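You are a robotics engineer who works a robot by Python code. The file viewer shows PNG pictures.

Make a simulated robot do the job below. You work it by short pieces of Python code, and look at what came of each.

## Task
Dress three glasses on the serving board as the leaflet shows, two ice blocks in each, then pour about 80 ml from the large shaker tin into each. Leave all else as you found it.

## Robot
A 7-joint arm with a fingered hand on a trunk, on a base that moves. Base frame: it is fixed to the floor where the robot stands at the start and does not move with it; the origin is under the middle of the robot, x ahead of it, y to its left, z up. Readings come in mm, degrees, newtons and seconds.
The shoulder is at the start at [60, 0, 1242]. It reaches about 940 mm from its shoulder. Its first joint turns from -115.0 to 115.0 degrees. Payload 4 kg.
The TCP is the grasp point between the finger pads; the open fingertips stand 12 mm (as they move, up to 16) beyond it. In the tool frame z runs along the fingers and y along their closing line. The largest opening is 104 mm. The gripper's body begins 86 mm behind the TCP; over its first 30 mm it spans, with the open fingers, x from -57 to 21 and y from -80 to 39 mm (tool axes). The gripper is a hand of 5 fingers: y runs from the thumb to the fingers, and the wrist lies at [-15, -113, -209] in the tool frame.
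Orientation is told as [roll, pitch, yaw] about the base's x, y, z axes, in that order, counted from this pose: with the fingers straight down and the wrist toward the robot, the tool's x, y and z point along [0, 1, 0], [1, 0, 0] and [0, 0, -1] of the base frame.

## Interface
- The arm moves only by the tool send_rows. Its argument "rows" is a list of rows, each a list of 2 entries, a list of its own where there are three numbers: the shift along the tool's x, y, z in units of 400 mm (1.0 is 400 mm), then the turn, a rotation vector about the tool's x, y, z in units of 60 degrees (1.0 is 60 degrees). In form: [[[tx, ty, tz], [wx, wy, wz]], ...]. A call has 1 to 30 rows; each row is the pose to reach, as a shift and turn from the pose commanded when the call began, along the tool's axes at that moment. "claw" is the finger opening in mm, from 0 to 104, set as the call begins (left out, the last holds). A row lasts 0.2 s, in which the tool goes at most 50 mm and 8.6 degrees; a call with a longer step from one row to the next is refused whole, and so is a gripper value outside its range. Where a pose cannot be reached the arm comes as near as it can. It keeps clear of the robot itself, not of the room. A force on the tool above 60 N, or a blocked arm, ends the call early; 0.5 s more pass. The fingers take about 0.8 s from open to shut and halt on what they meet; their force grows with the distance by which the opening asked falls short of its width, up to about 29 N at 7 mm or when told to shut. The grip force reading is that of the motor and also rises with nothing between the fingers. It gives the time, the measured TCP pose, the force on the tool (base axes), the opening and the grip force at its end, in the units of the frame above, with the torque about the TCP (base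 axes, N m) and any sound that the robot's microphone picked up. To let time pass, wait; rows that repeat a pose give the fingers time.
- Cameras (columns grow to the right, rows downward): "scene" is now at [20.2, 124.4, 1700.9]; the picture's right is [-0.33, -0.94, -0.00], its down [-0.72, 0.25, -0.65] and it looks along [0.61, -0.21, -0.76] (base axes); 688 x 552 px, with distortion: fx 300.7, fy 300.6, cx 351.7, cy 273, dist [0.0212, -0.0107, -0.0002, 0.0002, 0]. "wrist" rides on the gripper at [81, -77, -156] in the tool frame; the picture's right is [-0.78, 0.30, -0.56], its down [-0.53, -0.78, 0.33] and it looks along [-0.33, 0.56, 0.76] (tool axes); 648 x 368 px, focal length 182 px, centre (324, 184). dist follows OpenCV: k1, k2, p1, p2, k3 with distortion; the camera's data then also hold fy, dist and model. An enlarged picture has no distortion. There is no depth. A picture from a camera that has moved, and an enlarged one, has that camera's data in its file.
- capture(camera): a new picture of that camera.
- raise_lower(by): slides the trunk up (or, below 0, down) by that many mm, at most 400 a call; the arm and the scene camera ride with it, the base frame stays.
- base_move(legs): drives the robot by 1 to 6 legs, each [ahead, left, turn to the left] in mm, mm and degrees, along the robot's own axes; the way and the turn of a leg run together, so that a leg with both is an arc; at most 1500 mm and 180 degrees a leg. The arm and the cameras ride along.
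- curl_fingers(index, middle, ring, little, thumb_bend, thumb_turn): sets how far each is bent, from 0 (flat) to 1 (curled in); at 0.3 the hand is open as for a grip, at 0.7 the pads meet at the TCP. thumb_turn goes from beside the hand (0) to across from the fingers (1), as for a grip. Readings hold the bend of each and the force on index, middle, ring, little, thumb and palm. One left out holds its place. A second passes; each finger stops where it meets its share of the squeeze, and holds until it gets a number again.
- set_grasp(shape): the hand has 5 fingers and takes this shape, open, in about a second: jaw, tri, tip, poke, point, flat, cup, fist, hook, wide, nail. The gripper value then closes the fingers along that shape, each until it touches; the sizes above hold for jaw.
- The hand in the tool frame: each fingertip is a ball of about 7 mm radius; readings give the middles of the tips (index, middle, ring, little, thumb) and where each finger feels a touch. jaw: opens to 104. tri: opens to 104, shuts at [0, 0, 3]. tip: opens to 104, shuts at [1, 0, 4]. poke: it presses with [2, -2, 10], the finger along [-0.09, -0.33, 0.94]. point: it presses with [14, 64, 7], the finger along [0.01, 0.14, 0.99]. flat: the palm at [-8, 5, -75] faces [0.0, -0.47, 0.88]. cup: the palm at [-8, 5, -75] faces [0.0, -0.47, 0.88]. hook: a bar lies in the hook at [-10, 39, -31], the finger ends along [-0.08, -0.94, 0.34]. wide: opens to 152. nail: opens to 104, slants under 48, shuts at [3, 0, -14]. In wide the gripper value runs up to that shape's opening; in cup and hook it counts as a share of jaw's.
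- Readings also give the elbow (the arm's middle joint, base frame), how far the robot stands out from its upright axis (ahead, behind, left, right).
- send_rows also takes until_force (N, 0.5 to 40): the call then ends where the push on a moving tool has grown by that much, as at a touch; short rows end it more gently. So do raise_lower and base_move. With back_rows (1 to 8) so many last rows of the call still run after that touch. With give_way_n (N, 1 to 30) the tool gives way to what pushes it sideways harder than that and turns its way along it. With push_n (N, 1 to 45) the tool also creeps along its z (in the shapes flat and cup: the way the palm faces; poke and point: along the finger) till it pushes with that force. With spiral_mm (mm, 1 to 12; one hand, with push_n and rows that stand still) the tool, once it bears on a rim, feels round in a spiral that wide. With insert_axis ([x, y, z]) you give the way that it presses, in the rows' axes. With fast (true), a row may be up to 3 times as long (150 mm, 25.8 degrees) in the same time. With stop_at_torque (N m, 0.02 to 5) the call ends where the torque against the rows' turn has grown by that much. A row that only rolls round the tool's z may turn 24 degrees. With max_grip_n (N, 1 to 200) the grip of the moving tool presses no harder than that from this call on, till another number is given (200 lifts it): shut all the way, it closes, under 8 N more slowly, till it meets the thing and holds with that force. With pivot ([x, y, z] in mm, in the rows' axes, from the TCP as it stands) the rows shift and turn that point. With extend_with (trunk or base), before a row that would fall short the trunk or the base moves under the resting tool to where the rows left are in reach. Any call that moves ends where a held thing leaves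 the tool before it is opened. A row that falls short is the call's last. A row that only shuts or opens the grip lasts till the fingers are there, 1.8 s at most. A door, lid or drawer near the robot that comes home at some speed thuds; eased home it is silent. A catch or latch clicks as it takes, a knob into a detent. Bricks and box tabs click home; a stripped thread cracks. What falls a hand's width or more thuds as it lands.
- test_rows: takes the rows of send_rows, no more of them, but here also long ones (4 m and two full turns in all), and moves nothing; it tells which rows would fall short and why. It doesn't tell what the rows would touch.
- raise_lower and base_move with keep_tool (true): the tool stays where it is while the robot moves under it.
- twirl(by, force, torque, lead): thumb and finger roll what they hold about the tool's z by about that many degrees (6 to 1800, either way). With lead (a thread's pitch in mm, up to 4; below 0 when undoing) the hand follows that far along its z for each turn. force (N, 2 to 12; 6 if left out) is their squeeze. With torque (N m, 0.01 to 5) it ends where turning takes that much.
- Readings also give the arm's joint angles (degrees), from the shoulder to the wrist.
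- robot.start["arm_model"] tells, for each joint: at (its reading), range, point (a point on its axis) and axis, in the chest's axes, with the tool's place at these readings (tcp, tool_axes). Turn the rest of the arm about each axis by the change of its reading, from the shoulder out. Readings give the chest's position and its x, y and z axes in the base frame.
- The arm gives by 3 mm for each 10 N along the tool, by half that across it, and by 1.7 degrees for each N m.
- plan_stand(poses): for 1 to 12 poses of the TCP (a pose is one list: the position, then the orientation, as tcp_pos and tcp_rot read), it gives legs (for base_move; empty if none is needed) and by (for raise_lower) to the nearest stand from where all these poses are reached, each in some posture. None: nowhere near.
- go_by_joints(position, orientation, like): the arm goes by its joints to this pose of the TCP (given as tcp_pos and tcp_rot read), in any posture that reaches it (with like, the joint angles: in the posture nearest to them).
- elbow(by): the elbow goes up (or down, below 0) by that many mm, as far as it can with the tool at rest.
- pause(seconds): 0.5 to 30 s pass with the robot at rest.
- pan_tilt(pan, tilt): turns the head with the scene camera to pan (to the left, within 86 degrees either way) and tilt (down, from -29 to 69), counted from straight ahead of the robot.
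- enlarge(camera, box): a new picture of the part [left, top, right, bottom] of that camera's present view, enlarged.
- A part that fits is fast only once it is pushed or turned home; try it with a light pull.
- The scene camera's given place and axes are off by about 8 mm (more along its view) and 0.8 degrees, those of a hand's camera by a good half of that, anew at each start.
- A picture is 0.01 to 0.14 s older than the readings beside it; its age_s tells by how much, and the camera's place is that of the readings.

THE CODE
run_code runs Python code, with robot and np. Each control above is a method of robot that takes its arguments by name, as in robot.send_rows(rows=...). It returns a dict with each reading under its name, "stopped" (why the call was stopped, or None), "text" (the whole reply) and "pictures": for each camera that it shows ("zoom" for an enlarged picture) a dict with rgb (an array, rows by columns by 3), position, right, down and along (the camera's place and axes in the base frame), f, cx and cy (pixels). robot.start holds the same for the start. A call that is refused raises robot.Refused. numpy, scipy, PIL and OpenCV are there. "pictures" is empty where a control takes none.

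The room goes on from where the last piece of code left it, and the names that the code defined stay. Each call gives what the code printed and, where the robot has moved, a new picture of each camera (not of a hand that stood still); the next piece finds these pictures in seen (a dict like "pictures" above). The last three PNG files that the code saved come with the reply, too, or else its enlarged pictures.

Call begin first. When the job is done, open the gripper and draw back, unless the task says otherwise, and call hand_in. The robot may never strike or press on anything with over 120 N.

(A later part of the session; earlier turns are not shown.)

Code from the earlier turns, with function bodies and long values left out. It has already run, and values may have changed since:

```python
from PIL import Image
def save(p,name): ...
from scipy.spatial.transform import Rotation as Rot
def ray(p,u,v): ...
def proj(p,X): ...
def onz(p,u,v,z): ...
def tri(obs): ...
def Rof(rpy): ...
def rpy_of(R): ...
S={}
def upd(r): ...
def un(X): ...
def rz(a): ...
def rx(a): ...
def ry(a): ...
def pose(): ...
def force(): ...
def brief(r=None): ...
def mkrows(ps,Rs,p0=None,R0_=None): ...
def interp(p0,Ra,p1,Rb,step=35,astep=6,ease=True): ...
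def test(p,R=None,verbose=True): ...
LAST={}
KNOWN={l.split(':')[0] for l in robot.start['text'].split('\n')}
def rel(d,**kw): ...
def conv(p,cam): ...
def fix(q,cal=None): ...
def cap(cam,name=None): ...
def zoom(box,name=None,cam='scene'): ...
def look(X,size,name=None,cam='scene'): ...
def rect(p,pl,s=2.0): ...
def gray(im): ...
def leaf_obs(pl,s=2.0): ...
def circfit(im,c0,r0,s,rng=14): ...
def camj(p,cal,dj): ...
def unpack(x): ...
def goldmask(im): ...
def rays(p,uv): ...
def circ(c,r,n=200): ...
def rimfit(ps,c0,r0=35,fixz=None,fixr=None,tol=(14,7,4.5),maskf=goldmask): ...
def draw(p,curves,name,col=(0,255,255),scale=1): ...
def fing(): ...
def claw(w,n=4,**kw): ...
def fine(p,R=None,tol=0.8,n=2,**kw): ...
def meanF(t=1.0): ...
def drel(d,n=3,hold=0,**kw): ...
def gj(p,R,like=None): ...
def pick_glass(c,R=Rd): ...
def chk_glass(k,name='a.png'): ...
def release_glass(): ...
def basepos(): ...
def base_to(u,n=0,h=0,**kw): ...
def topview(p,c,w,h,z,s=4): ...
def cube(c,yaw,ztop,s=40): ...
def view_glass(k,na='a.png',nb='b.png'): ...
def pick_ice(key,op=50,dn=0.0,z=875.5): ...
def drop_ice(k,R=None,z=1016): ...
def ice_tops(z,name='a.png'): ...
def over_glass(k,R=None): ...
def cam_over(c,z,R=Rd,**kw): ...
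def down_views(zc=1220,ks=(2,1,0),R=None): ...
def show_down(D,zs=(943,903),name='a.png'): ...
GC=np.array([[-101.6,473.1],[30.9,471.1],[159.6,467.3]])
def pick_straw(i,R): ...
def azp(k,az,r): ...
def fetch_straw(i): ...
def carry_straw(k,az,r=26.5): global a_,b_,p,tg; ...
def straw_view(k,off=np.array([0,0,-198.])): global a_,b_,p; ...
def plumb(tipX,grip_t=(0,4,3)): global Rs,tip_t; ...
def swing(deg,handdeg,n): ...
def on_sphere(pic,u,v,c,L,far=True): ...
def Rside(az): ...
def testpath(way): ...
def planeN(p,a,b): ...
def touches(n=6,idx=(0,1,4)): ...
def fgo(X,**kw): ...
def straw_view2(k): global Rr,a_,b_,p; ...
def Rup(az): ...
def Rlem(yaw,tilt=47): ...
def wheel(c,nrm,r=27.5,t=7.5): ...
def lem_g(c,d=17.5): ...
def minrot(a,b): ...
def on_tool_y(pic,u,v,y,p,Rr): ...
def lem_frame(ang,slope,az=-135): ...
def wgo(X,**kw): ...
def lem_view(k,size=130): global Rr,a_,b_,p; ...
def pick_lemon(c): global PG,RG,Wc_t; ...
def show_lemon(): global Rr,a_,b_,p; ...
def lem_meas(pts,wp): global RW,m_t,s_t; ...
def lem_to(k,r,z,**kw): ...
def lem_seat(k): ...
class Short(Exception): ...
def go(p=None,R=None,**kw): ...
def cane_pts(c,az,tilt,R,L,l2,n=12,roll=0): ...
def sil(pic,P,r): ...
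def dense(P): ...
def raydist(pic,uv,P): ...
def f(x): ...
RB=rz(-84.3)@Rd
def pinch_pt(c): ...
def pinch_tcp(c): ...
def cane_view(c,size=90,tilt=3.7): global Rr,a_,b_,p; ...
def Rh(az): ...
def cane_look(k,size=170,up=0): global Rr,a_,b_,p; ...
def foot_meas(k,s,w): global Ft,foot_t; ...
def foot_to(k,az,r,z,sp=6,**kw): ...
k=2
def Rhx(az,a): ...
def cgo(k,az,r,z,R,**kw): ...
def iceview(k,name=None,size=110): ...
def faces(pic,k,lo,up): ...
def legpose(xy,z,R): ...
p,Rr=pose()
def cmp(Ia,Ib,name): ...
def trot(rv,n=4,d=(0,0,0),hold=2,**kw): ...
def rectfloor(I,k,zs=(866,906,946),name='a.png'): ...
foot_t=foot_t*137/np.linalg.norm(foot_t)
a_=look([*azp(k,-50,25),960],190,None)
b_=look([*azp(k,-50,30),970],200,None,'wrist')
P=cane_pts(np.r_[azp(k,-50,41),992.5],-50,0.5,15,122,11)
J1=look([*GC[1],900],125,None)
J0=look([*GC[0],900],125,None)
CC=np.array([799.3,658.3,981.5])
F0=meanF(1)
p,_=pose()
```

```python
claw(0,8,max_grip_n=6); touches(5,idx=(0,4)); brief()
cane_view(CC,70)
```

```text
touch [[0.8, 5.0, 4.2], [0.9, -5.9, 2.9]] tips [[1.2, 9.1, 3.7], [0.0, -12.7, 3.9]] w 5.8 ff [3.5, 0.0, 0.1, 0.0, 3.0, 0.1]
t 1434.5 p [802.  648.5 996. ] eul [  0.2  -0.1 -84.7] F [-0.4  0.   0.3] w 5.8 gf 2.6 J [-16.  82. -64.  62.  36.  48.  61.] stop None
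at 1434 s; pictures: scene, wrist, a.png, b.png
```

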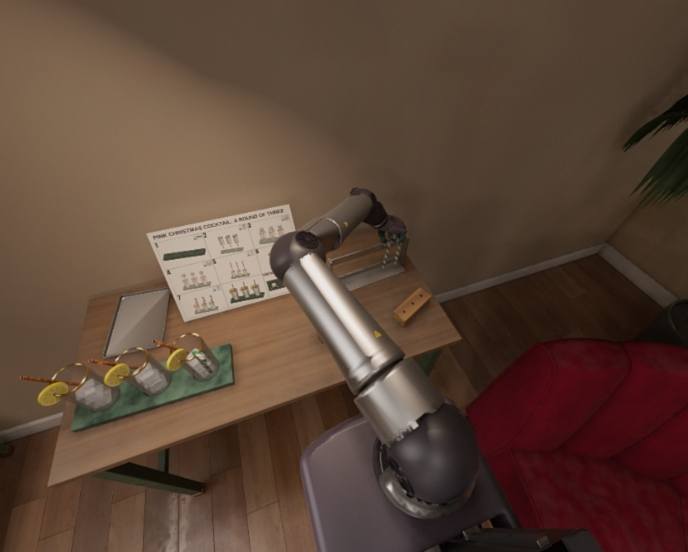

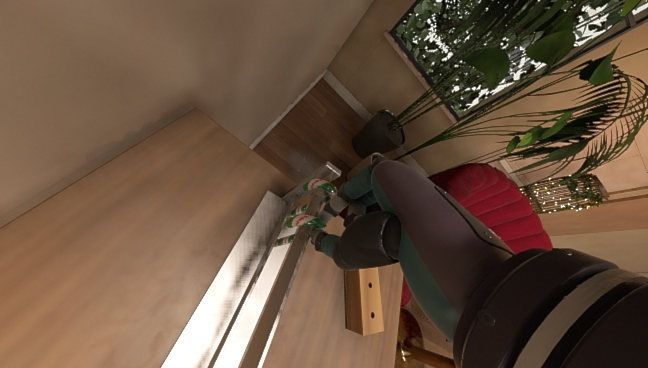

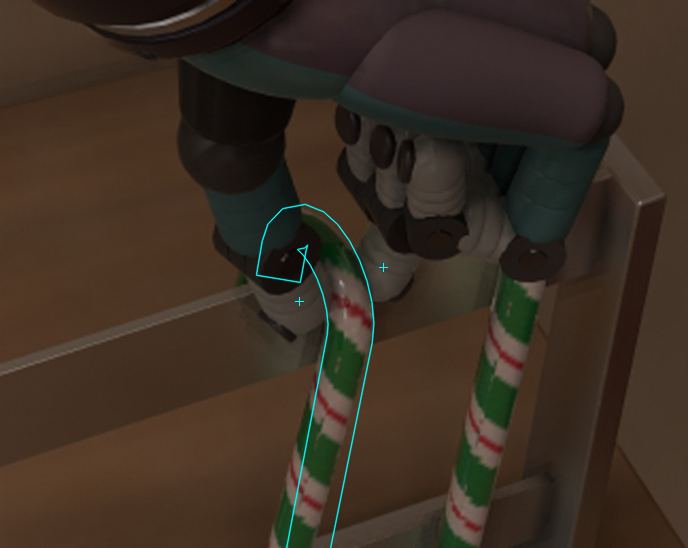

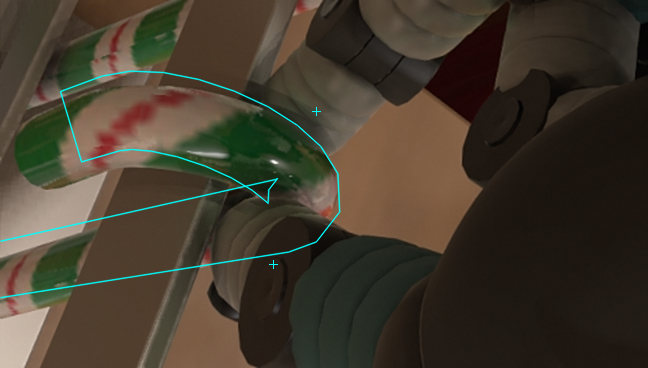

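```python
claw(18,6,max_grip_n=15); upd(robot.pause(seconds=1.5))
cane_view(CC,70); Image.open('b.png').save('c.png')
drel([-0.5,0,-0.9],n=2,hold=1)
claw(0,8,max_grip_n=4.5); touches(5,idx=(0,4)); brief()
cane_view(CC,70)
```

```text
t 1438.7 p [802.  649.1 994.5] eul [  0.2  -0.1 -84.7] F [-0.8 -0.3 -0.1] w 16.1 gf 0.0 J [-16.  82. -64.  62.  36.  48.  61.] stop None
touch [[0.1, 4.8, 4.1], [0.0, -5.0, 3.0]] tips [[1.1, 8.7, 5.6], [0.0, -11.2, 3.2]] w 1.1 ff [4.7, 0.0, 0.0, 0.0, 4.6, 0.0]
t 1443.0 p [802.7 648.6 994.2] eul [  0.2  -0.1 -84.7] F [0.1 0.5 0.1] w 1.1 gf 2.7 J [-16.  82. -64.  62.  36.  48.  61.] stop None
at 1443 s; pictures: scene, wrist, c.png, a.png, b.png
```

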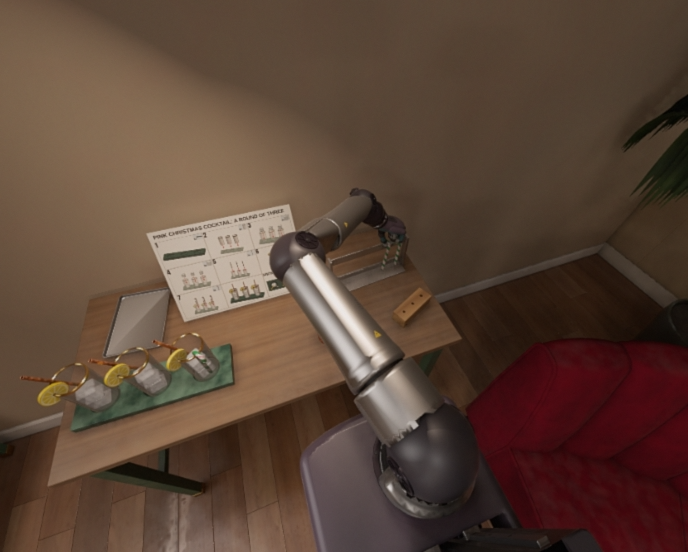

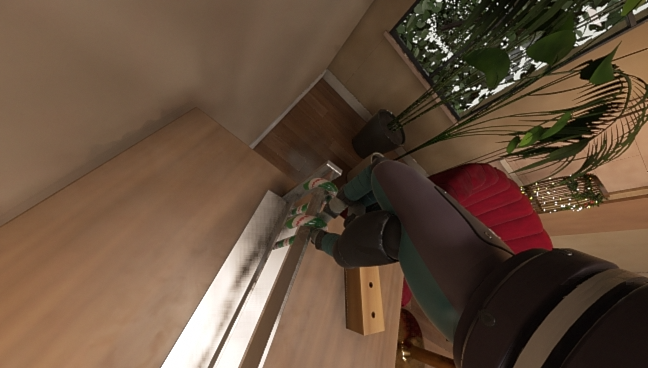

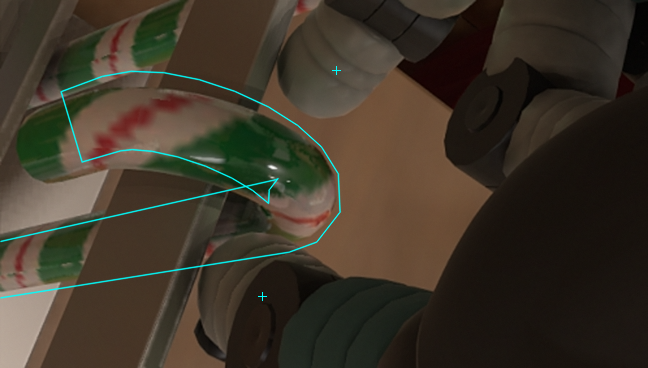

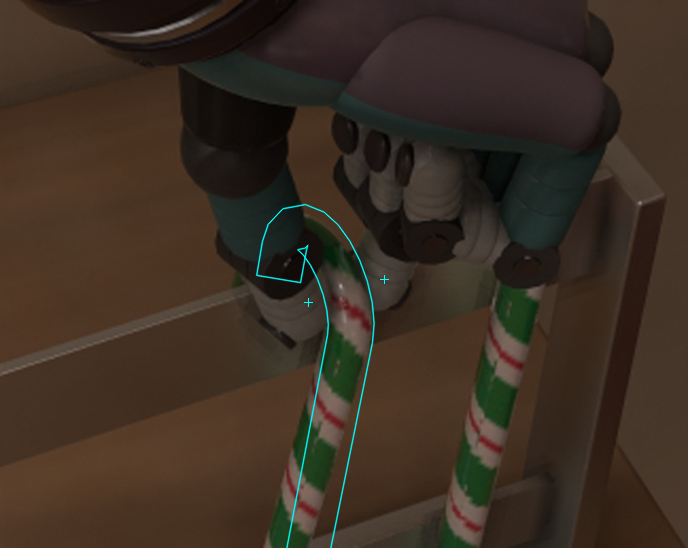

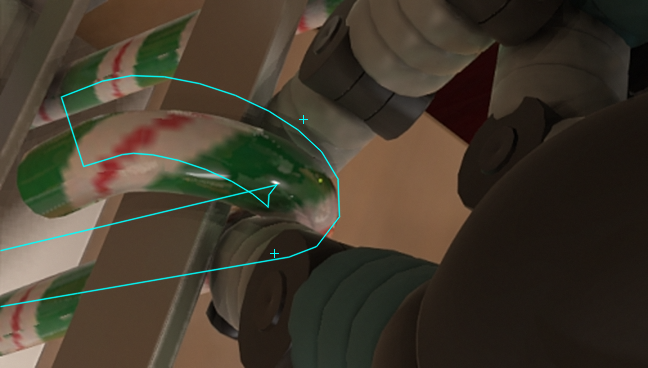

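```python
def lift_cane():
    global a_,b_,p,Rr
    drel([0,-1,12],n=5); touches(1,idx=(0,4))
    drel([0,-2,22],n=6); touches(1,idx=(0,4))
    drel([0,-25,30],n=8); 
    drel([0,-20,100],n=12); touches(2,idx=(0,4))
    p,Rr=pose()
    a_=look(p-[0,0,60],200,'a.png'); b_=look(p-[0,0,60],200,'b.png','wrist')
lift_cane()
```

```text
t 1444.3 p [ 801.2  646.2 1005.1] eul [  0.2   0.  -84.5] F [ 1.1 -0.1 -0.1] w 1.1 gf 3.1 J [-16.  80. -64.  63.  35.  48.  60.] stop None
touch [[-1.0, 5.0, 4.0], [0.0, -5.3, 3.4]] tips [[1.1, 8.7, 5.6], [0.0, -11.2, 3.2]] w 1.1 ff [4.6, 0.0, 0.0, 0.0, 4.5, 0.0]
t 1446.5 p [ 800.8  644.9 1027.8] eul [  0.2  -0.1 -84.6] F [-0.6 -1.2  0.3] w 1.1 gf 3.1 J [-17.  78. -65.  64.  35.  50.  59.] stop None
touch [[0.7, 5.2, 4.0], [0.9, -5.3, 2.5]] tips [[1.1, 8.7, 5.6], [0.0, -11.2, 3.2]] w 1.1 ff [4.6, 0.0, 0.0, 0.0, 4.5, 0.0]
t 1449.0 p [ 801.2  619.2 1058.5] eul [  0.2  -0.1 -84.6] F [-0.   0.5 -0.1] w 1.1 gf 3.5 J [-19.  73. -66.  72.  34.  48.  56.] stop None
t 1451.8 p [ 802.6  600.1 1158.8] eul [  0.2  -0.1 -84.7] F [-0.2  0.2 -1.3] w 1.1 gf 3.0 J [-22.  63. -71.  74.  30.  54.  51.] stop None
touch [[-0.2, 4.8, 4.4], [0.2, -4.8, 3.4]] tips [[1.1, 8.7, 5.6], [0.0, -11.2, 3.2]] w 1.1 ff [4.5, 0.0, 0.0, 0.1, 4.5, 0.0]
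at 1453 s; pictures: scene, wrist, a.png, b.png
```

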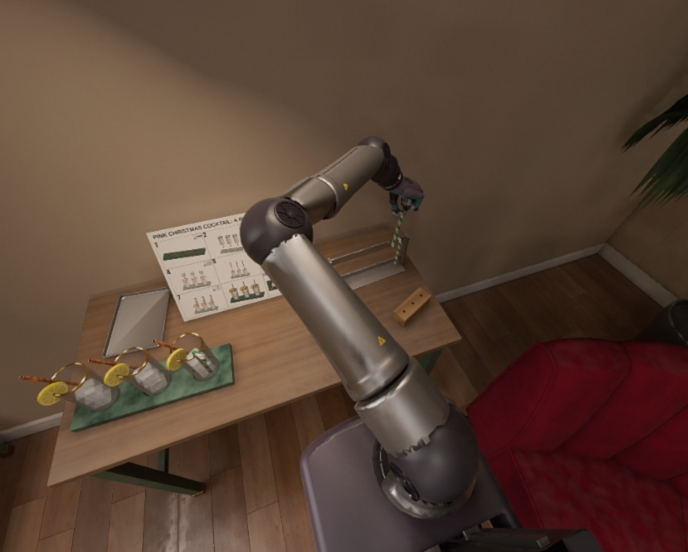

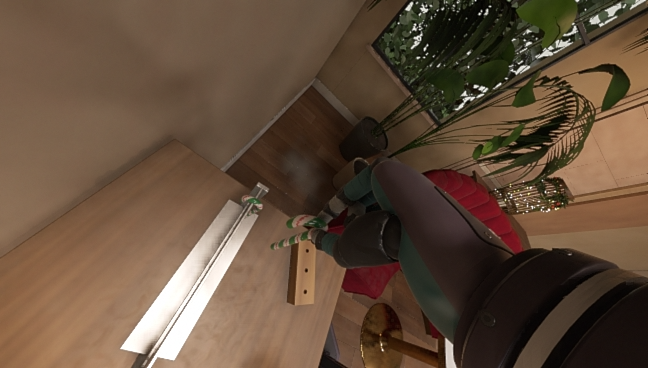

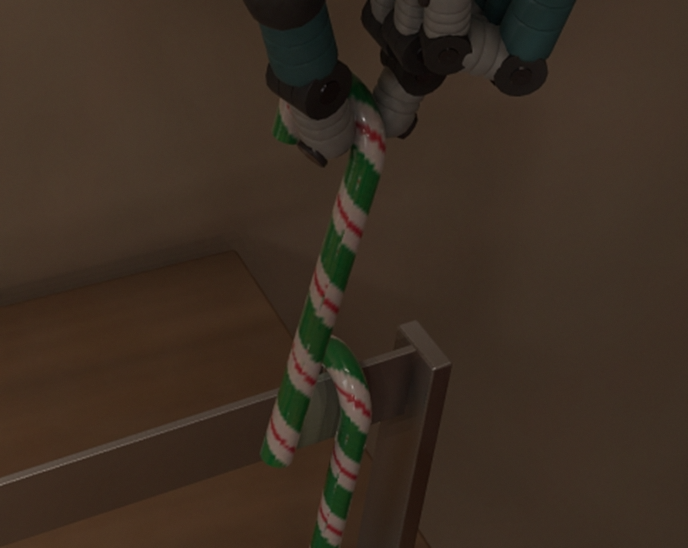

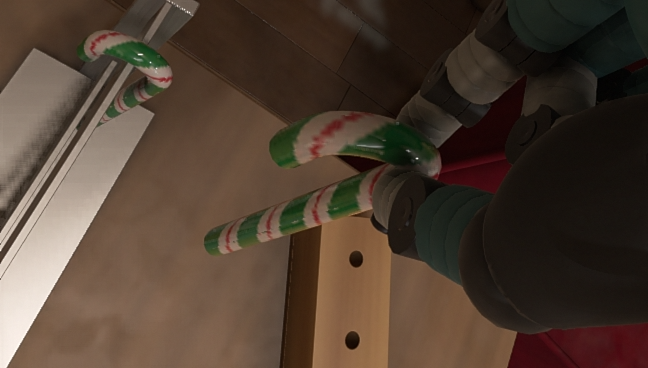

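```python
k=1; foot_meas(k,(276,456),(216,242))
go([660,585,1210],Rh(150),step=20,astep=4); touches(1,idx=(0,4))
base_to(320,-20,0); touches(1,idx=(0,4))
upd(robot.pan_tilt(pan=15,tilt=52))
a_c=np.degrees(np.arctan2(-1.4-foot_t[1],132)); print(a_c)
Rc=Rhx(195,a_c)
testpath([([250,540,1210],Rh(180)),(np.r_[azp(1,35,15),1180],Rc),(np.r_[azp(1,35,22),1035],Rc)])
```

```text
foot [ 789.   600.8 1026. ] res [0.1 0.1] tool [  2.2 -14.1 132.9] r 769.1 az 10.0
t 1456.6 p [ 659.5  585.7 1210.1] eul [  0.1  -0.1 -30.4] F [-0.4 -0.4  0. ] w 0.4 gf 3.1 J [-33.  33. -55.  96.  27.  30.   2.] stop None
touch [[0.6, 3.3, 4.1], [0.0, -6.4, 3.0]] tips [[1.1, 8.7, 5.6], [0.1, -12.0, 3.4]] w 0.4 ff [4.0, 0.0, 0.0, 0.1, 4.0, 0.0]
base (array([317.8, -19.6]), np.float64(0.05009051920498564)) None
t 1459.3 p [ 413.6  586.3 1210.4] eul [  0.1  -0.1 -30.4] F [-0.1  0.1 -0.5] w 0.3 gf 2.8 J [-33.  33. -55.  96.  27.  30.   2.] stop None
touch [[0.7, 3.7, 3.7], [0.0, -6.2, 3.1]] tips [[1.1, 8.7, 5.6], [0.1, -12.0, 3.4]] w 0.3 ff [4.0, 0.1, 0.0, 0.1, 4.0, 0.0]
5.49606440516978
6 every row is in reach
fingertips at the last pose, as now bent (base frame): [[360.0, 338.0, 1032.0], [361.0, 317.0, 1088.0], [374.0, 308.0, 1096.0], [383.0, 301.0, 1102.0], [351.0, 319.0, 1031.0]]
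at 1461 s; pictures: scene, wrist
```

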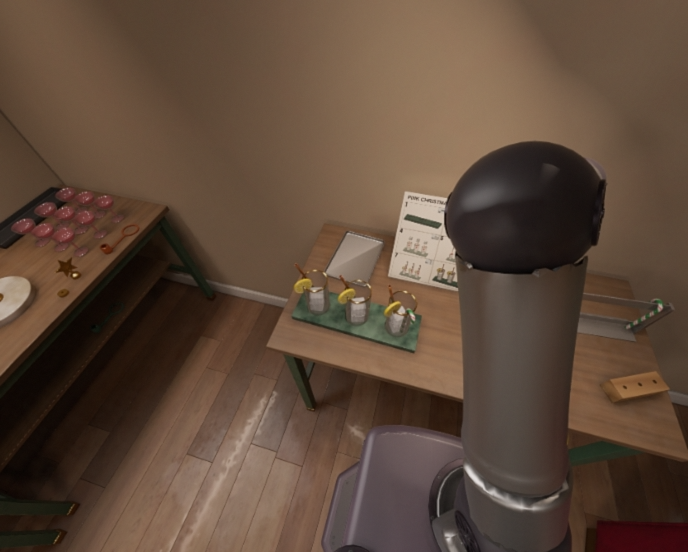

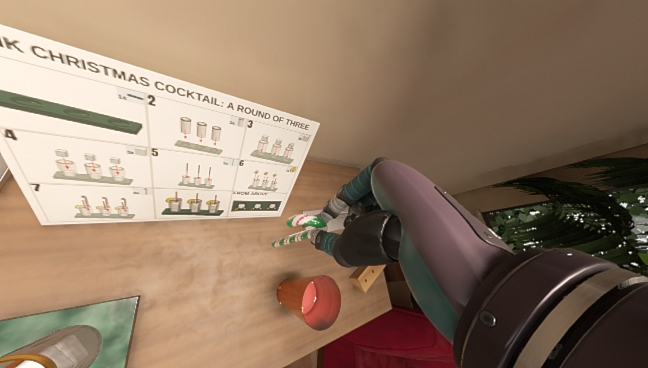

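```python
Rc=Rhx(182,a_c)
go([250,570,1230],Rh(170),step=20,astep=4); go([70,545,1230],Rc,step=20,astep=4); touches(1,idx=(0,4))
cgo(k,35,15,1030,Rc,step=12); upd(robot.pause(seconds=1)); print(un(S['elbow']))
cane_look(k,170,up=-30)
```

```text
t 1464.3 p [ 250.8  570.  1230.7] eul [ -0.2   0.1 -10.2] F [0.1 0.8 0.7] w 0.4 gf 3.6 J [-50.  26. -52.  98.  20.  30.   4.] stop None
t 1467.2 p [  69.3  543.3 1229. ] eul [ 5.6 -0.2  2.1] F [-0.2 -0.1  0.6] w 0.4 gf 3.2 J [-73.  31. -56.  97.  16.  25.  16.] stop None
touch [[0.0, 3.8, 4.5], [0.2, -5.2, 2.9]] tips [[1.1, 8.7, 5.6], [-0.4, -10.8, 4.1]] w 0.4 ff [4.4, 0.0, 0.0, 0.0, 4.4, 0.0]
t 1470.2 p [  47.6  480.7 1165.1] eul [5.7 0.1 2.3] F [-0.6 -0.  -0.1] w 0.4 gf 2.6 J [-85.  35. -59. 108.  16.  16.  24.] stop None
[ 119.6   56.6 1551.5]
at 1471 s; pictures: scene, wrist, a.png, b.png
```

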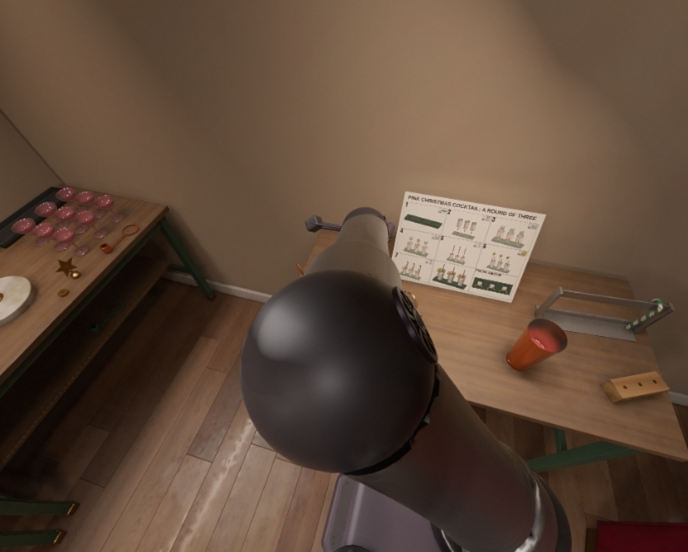

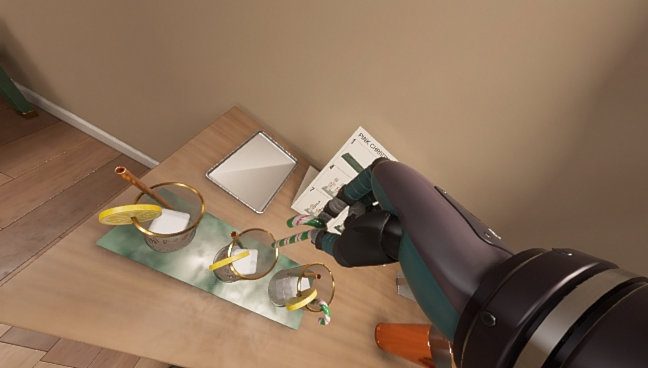

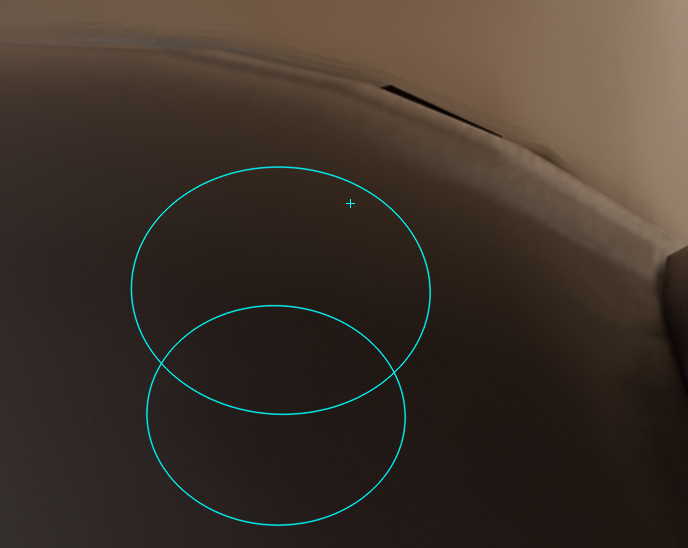

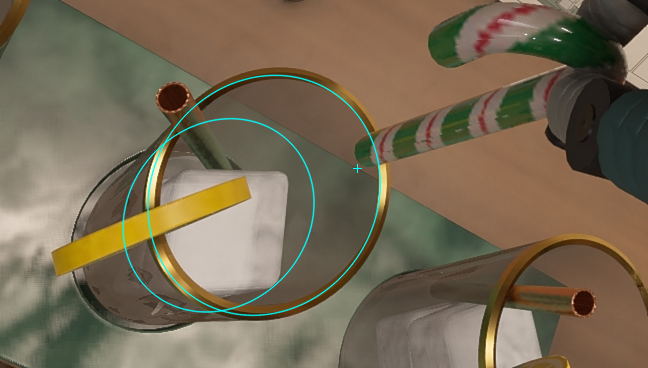

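```python
r=upd(robot.elbow(by=120)); brief(); print(un(S['elbow'])); touches(1,idx=(0,4))
print(r['text'][:400])
```

```text
t 1473.2 p [  47.2  481.2 1164.1] eul [5.7 0.  2.1] F [-0.6  0.8 -0.4] w 0.4 gf 2.9 J [-60.  24. -26. 108. -46.  20.  77.] stop None
[ 195.7  109.7 1585. ]
touch [[0.1, 4.0, 4.3], [0.0, -5.6, 3.8]] tips [[1.1, 8.7, 5.6], [-0.4, -10.8, 4.1]] w 0.4 ff [4.5, 0.0, 0.0, 0.1, 4.5, 0.0]
t: 1473.2
tcp_pos: [353.9, 329.4, 1164.1]
tcp_rot: [0.0, -5.7, 50.6]
ft_force: [0.1, 1.0, -0.4]
wrist_torque: [0.01, 0.0, 0.0]
gripper_width: 0.4
finger_force: 2.9
shape: tip
bend: [0.66, 0.97, 0.99, 1.0, 0.69, 1.0]
finger forces: [4.4, 0.0, 0.0, 0.1, 4.4, 0.1]
fingertips: [[1.1, 8.7, 5.6], [-9.3, -4.0, -52.8], [-25.2, -6.6, -61.5], [-36.5, -7.5, -67.1], [-0.4, -10.8, 4.1]]
touch: [[0.1, 4.2, 4.0]
at 1474 s; pictures: scene, wrist
```

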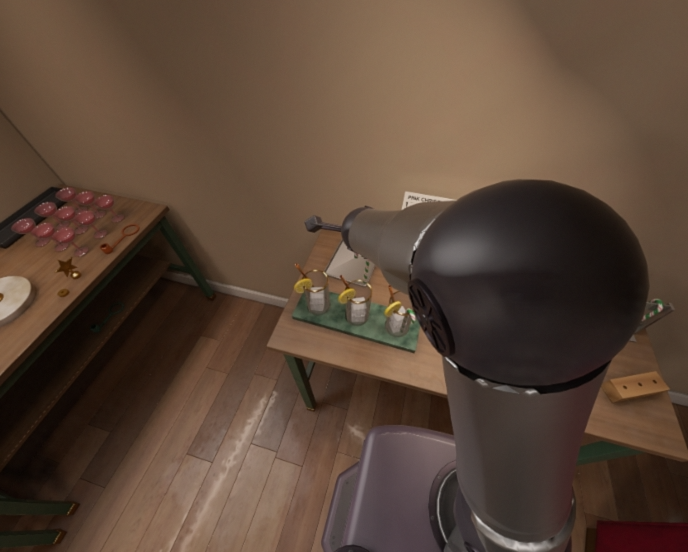

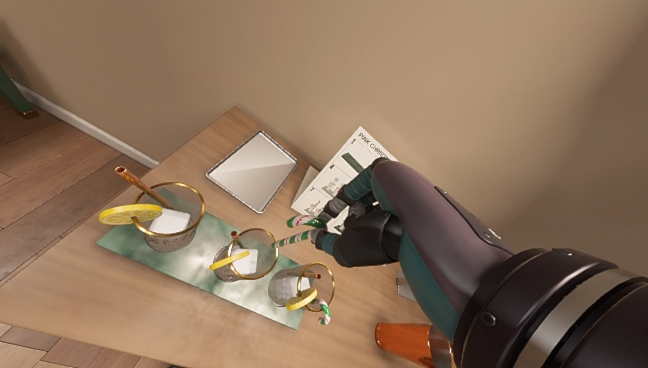

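```python
Rc=Rhx(182,a_c)@Rot.from_rotvec([0,np.radians(-12),0]).as_matrix()
p,_=pose(); go(p+[-6,0,0],Rc,step=3,astep=2); upd(robot.pause(seconds=1)); touches(1,idx=(0,4))
p,Rr=pose(); foot_t=Rr.T@np.array([3,0,-135.])
cane_look(k,170,up=-30); print(un(S['elbow']))
```

```text
t 1476.0 p [  40.   479.6 1164. ] eul [  5.5 -11.8   0.8] F [-0.1  0.2  0.2] w 0.2 gf 2.7 J [-64.  28. -25. 102. -46.  34.  74.] stop None
touch [[0.8, 4.6, 3.7], [0.4, -4.5, 2.7]] tips [[1.1, 8.7, 5.6], [-0.4, -10.8, 4.1]] w 0.2 ff [4.7, 0.0, 0.0, 0.0, 4.8, 0.0]
[ 171.3  114.4 1574.6]
at 1478 s; pictures: scene, wrist, a.png, b.png
```

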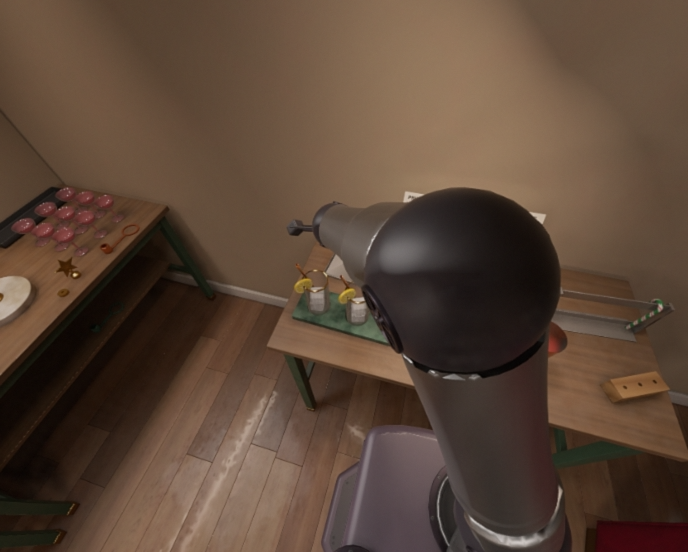

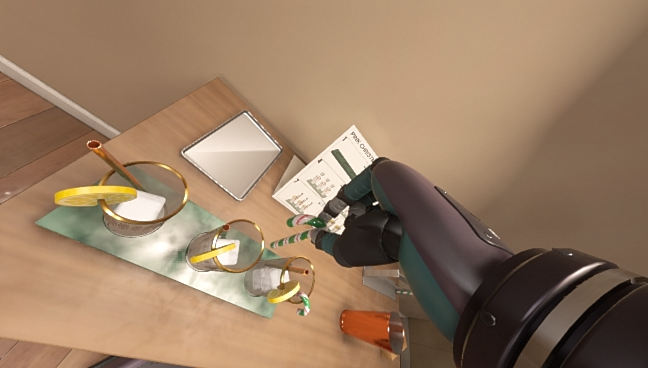

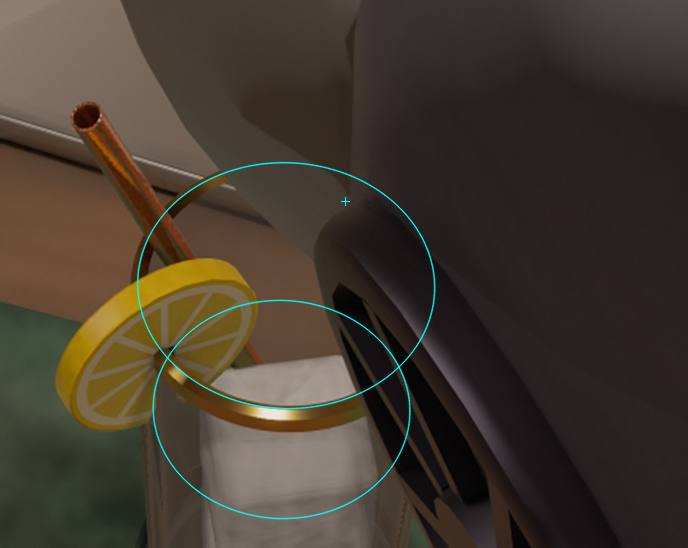

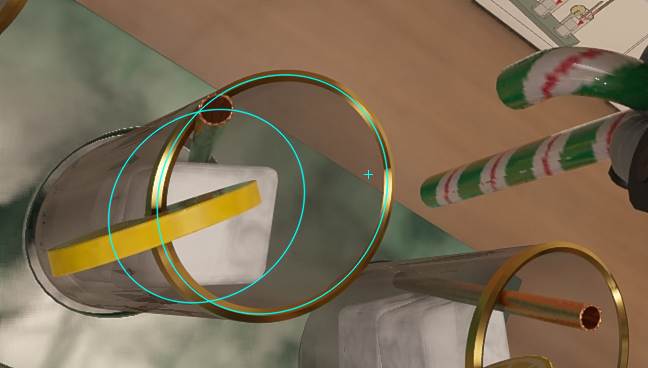

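```python
print('straw2 top',onz(b_,590,317,1068), 'straw1 top',onz(b_,216,108,1068))
Rc=Rhx(182,a_c)@Rot.from_rotvec([0,np.radians(-2),0]).as_matrix()
p,_=pose(); go(p+[3,0,0],Rc,step=3,astep=2)
ax=np.array(S['chest axes']); sh=un(np.array(S['chest position'])+60*ax[0]); p,Rr=pose(); print('shoulder',sh,'wrist',p+Rr@np.array([-15,-113,-209]),'elbow',un(S['elbow']))
r=upd(robot.elbow(by=60)); brief(); print(un(S['elbow']))
print([l for l in r['text'].split('\n') if l.split(':')[0] not in KNOWN])
```

```text
straw2 top [ 115.9  463.4 1068. ] straw1 top [ -17.4  461.9 1068. ]
t 1479.2 p [  43.8  480.7 1164.5] eul [ 5.5 -2.3  2. ] F [ 0.1  0.1 -0.5] w 0.2 gf 3.0 J [-61.  24. -25. 107. -45.  23.  76.] stop None
shoulder [ 317.7   40.2 1264.3] wrist [  55.6  348.5 1362.1] elbow [ 196.   110.8 1580.5]
t 1479.7 p [  44.1  480.9 1164.5] eul [ 5.5 -2.3  2. ] F [-0.6  0.7 -0.6] w 0.2 gf 3.0 J [-61.  24. -25. 107. -45.  23.  76.] stop None
[ 196.   110.8 1580.5]
['out of reach, approached as far as the arm can: row 1']
at 1480 s; pictures: scene, wrist
```

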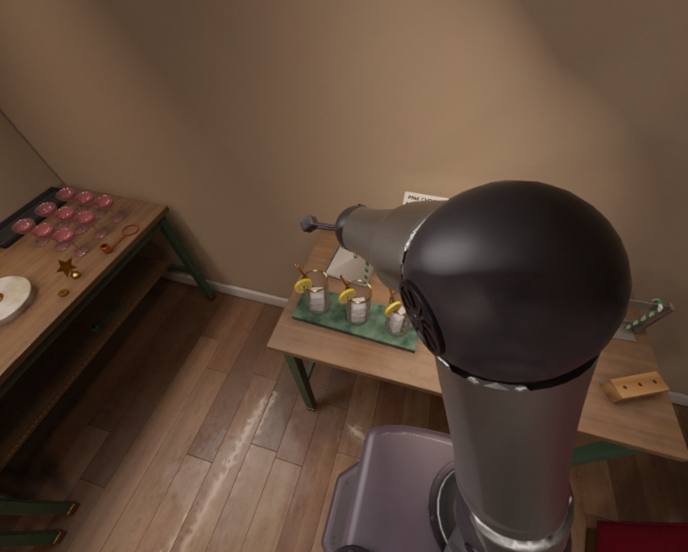

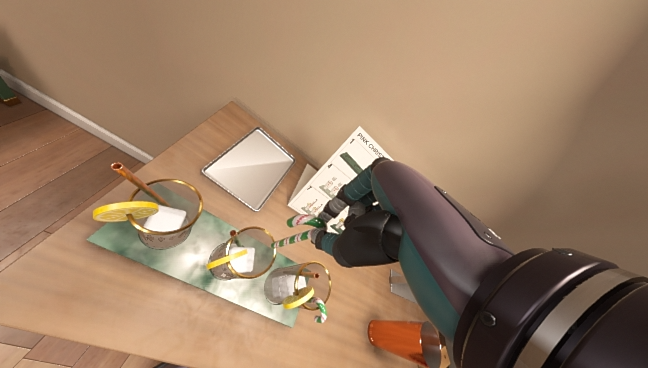

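```python
go([60,545,1230],Rc,step=15); go([260,560,1230],Rc,step=25); print(un(S['elbow']))
r=upd(robot.elbow(by=120)); brief(); print(un(S['elbow']))
go([70,545,1230],Rc,step=25); print(un(S['elbow']))
p,Rr=pose(); sh=np.array([317.7,40.2]); w_=(p+Rr@np.array([-15,-113,-209]))[:2]-sh; e_=un(S['elbow'])[:2]-sh
print('elbow right of plane',(w_[1]*e_[0]-w_[0]*e_[1])/np.linalg.norm(w_)); touches(1,idx=(0,4))
```

```text
t 1481.9 p [  58.9  545.5 1229.1] eul [ 5.7 -1.8  1.6] F [-0.5  0.6  0.6] w 0.2 gf 3.1 J [-46.  23. -16.  95. -33.  30.  55.] stop None
t 1484.6 p [ 258.8  558.9 1229.5] eul [ 5.2 -2.   1.6] F [-0.3  0.2  0. ] w 0.2 gf 3.5 J [-11.  14.  -5. 105. -12.  19.  14.] stop None
[ 301.9  127.1 1603.8]
t 1485.1 p [ 258.7  559.2 1229.4] eul [ 5.2 -2.   1.6] F [-0.4 -0.5  0.5] w 0.2 gf 2.8 J [-11.  14.  -5. 105. -12.  19.  14.] stop None
[ 301.9  127.1 1603.8]
t 1487.6 p [  73.8  544.3 1229.9] eul [ 5.4 -1.9  1.9] F [ 0.6  0.1 -0.8] w 0.2 gf 2.7 J [-45.  22. -16.  96. -32.  29.  53.] stop None
  !! off by 3.9 0.2
[ 226.3  133.8 1589.8]
elbow right of plane -28.270937919037706
touch [[0.2, 3.8, 3.8], [0.0, -4.9, 2.7]] tips [[1.1, 8.7, 5.6], [-0.4, -10.8, 4.1]] w 0.2 ff [4.6, 0.1, 0.0, 0.1, 4.6, 0.0]
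at 1488 s; pictures: scene, wrist
```

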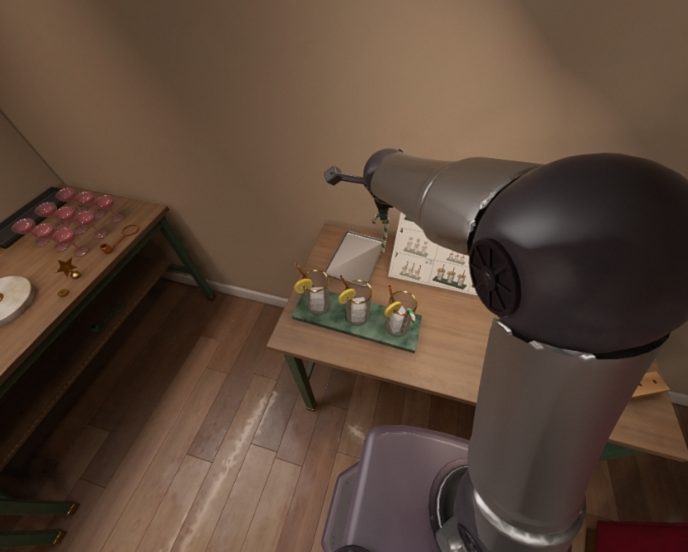

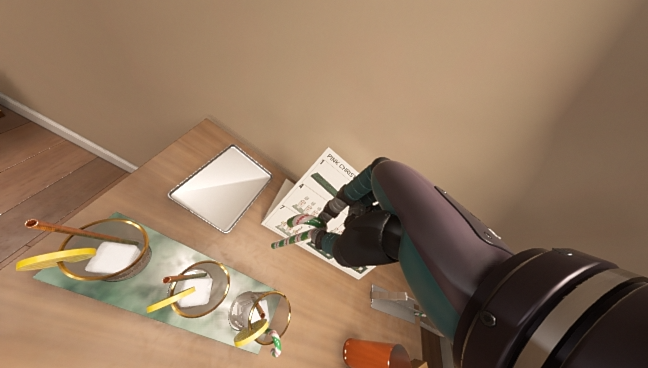

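```python
def elside():
    ax=np.array(S['chest axes']); sh=un(np.array(S['chest position'])+60*ax[0])[:2]
    p,Rr=pose(); w_=(p+Rr@np.array([-15,-113,-209]))[:2]-sh; e_=un(S['elbow'])[:2]-sh
    v=(w_[1]*e_[0]-w_[0]*e_[1])/np.linalg.norm(w_); print('elbow',un(S['elbow']),'right of plane',round(v)); return v
go([430,590,1230],Rc,step=25); v=elside()
if v>3:
    r=upd(robot.elbow(by=-60)); brief(); elside()
go([70,545,1230],Rc,step=25); elside(); touches(1,idx=(0,4))
```

```text
t 1492.6 p [ 429.1  592.9 1231.5] eul [ 5.9 -1.8  1.9] F [ 0.   0.1 -0.1] w 0.2 gf 3.2 J [ 30.  22.  17.  96.  13.  22. -29.] stop None
  !! off by 3.4 0.5
elbow [ 386.   150.6 1590. ] right of plane 33
t 1494.6 p [ 429.3  593.3 1231. ] eul [ 5.9 -1.8  1.9] F [-0.5 -0.  -0.1] w 0.2 gf 3.0 J [ 66.  41.  72.  96. -60.  33.  24.] stop None
elbow [ 526.   135.  1528.1] right of plane 171
t 1498.9 p [  68.6  542.5 1227.9] eul [ 5.3 -2.1  1.9] F [-0.7 -0.7 -0.6] w 0.2 gf 2.9 J [  9.  33.  58.  96. -76.  51.  77.] stop None
  !! off by 3.6 0.2
elbow [ 349.9  228.7 1558. ] right of plane 129
touch [[-0.2, 4.5, 3.8], [-0.3, -5.1, 3.0]] tips [[1.1, 8.7, 5.6], [-0.4, -10.8, 4.1]] w 0.2 ff [4.6, 0.0, 0.1, 0.0, 4.6, 0.0]
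at 1499 s; pictures: scene, wrist
```

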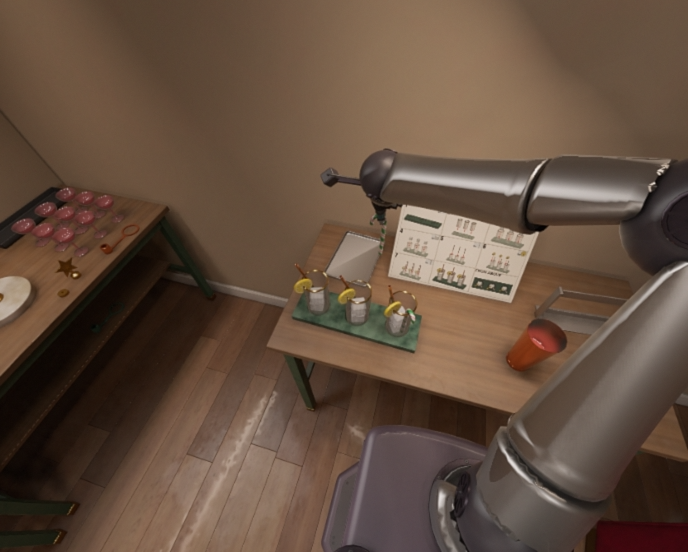

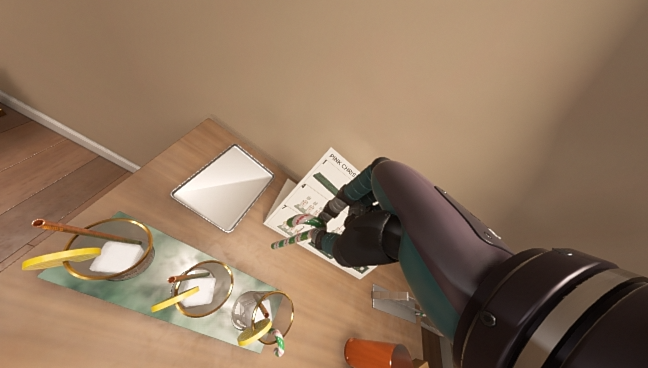

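```python
foot_t=np.array([2.2,-14.1,134.])
cgo(k,35,14,1090,Rc,step=12); cgo(k,35,14,1020,Rc,step=12); upd(robot.pause(seconds=1)); elside()
cane_look(k,170,up=-30)
```

```text
t 1501.4 p [  40.   481.1 1224.9] eul [ 5.3 -2.1  1.9] F [-0.4 -0.3 -0.4] w 0.2 gf 2.7 J [  6.  28.  60. 103. -75.  54.  86.] stop None
t 1503.5 p [  41.1  479.6 1155.6] eul [ 5.6 -2.2  1.8] F [0.1 1.  0.5] w 0.2 gf 2.8 J [  0.  34.  53. 108. -87.  51.  99.] stop None
elbow [ 322.2  240.  1554. ] right of plane 134
at 1505 s; pictures: scene, wrist, a.png, b.png
```

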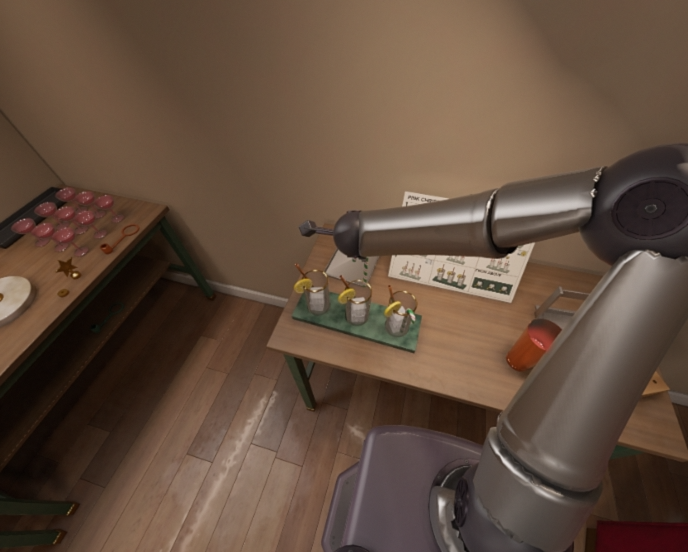

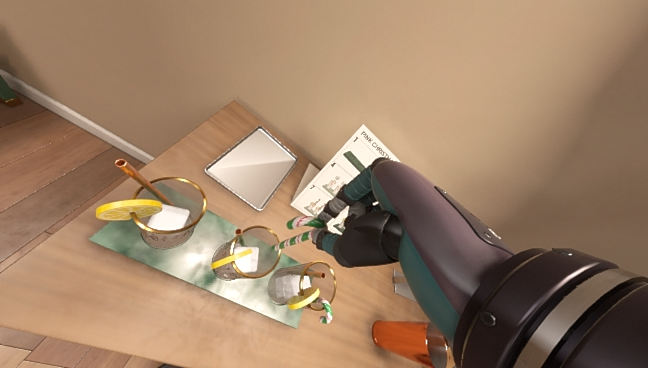

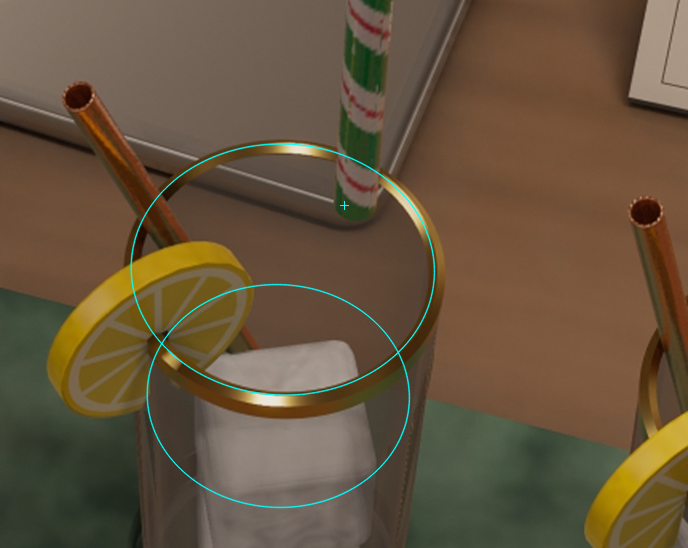

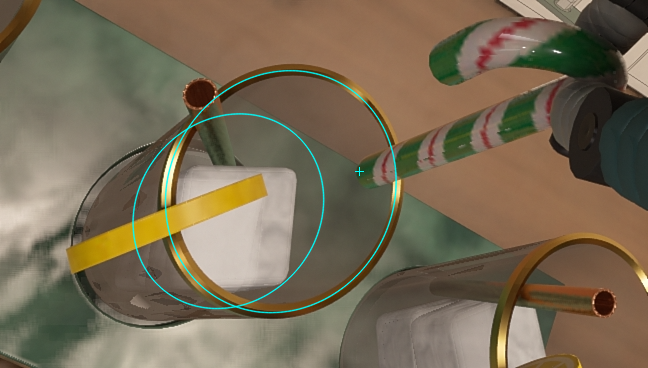

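```python
foot_meas(k,(355,210),(369,175))
foot_to(k,27,20,965); foot_to(k,27,29,953,sp=2.5); upd(robot.pause(seconds=1))
cane_look(k,130,up=0)
```

```text
foot [  47.   478.5 1021.2] res [0.6 0.6] tool [ -1.1 -14.3 134. ] r 17.7 az 25.0
t 1507.3 p [  41.8  480.4 1098.3] eul [ 5.7 -2.1  2. ] F [-0.2 -0.6 -0.8] w 0.3 gf 2.9 J [ -3.  41.  48. 109. -98.  51. 109.] stop None
t 1508.8 p [  50.7  486.  1087.7] eul [ 5.6 -2.1  1.8] F [-0.4 -0.  -0.7] w 0.3 gf 2.8 J [  -2.   42.   47.  110. -100.   50.  110.] stop None
at 1510 s; pictures: scene, wrist, a.png, b.png
```

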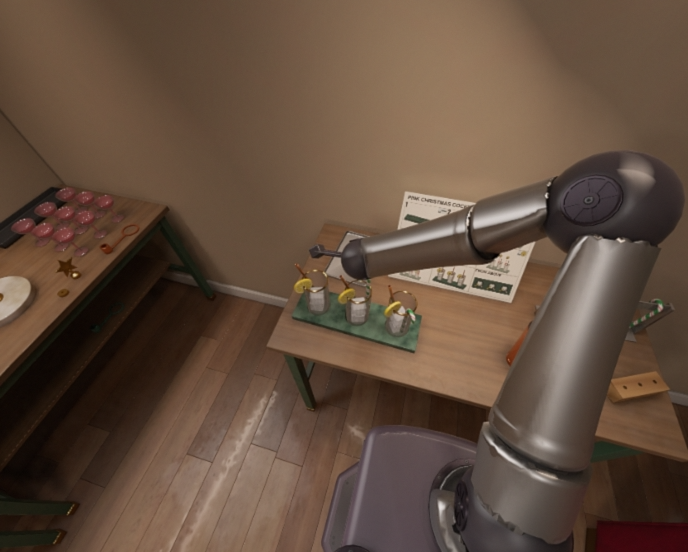

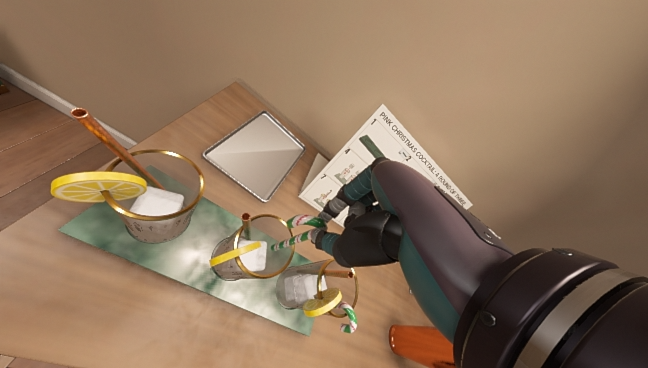

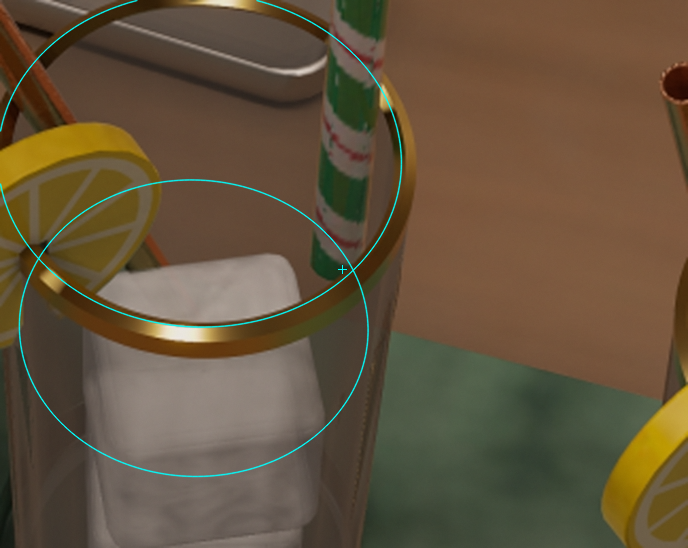

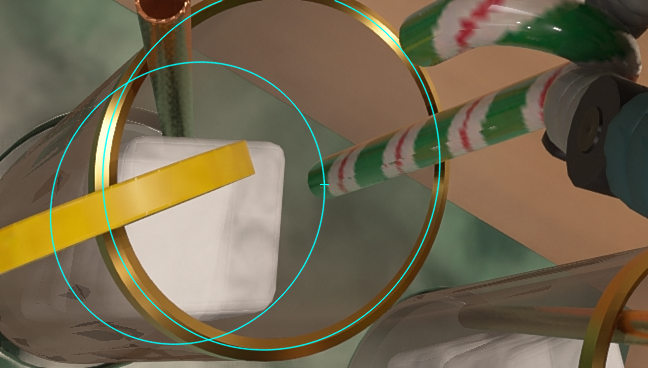

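```python
F0=meanF(1)
drel([0,0,-14],n=8,hold=1,until_force=1.6)
if not LAST['r']['stopped']: drel([-0.3,0,-26],n=10,hold=1,until_force=1.6)
if not LAST['r']['stopped']: drel([0,0,-13],n=8,hold=1,until_force=1.6)
print('dF',meanF(1)-F0); touches(1,idx=(0,4)); print(pose()[0]+pose()[1]@foot_t)
K0=iceview(k,'a.png',125); W0=look([*GC[k],940],170,'b.png','wrist')
```

```text
t 1512.8 p [  50.6  485.6 1074.9] eul [ 5.6 -2.1  1.9] F [ 0.  -0.4 -0.1] w 0.3 gf 2.7 J [  -2.   44.   47.  110. -103.   50.  112.] stop None
t 1515.3 p [  50.3  485.4 1046.5] eul [ 5.6 -2.1  1.9] F [-0.2  0.2 -0.4] w 0.3 gf 2.8 J [  -4.   48.   44.  110. -108.   51.  116.] stop None
t 1517.4 p [  51.6  485.1 1034.8] eul [ 5.6 -2.1  1.9] F [-0.6 -0.4  0.1] w 0.3 gf 2.6 J [  -5.   49.   44.  110. -110.   51.  118.] stop None
dF [ 0.1 -0.1  0.2]
touch [[0.4, 4.1, 4.0], [0.3, -5.0, 3.0]] tips [[1.1, 8.7, 5.6], [0.0, -11.3, 4.3]] w 0.3 ff [4.8, 0.0, 0.0, 0.0, 4.7, 0.0]
[ 57.8 483.9 899.9]
at 1519 s; pictures: scene, wrist, a.png, b.png
```

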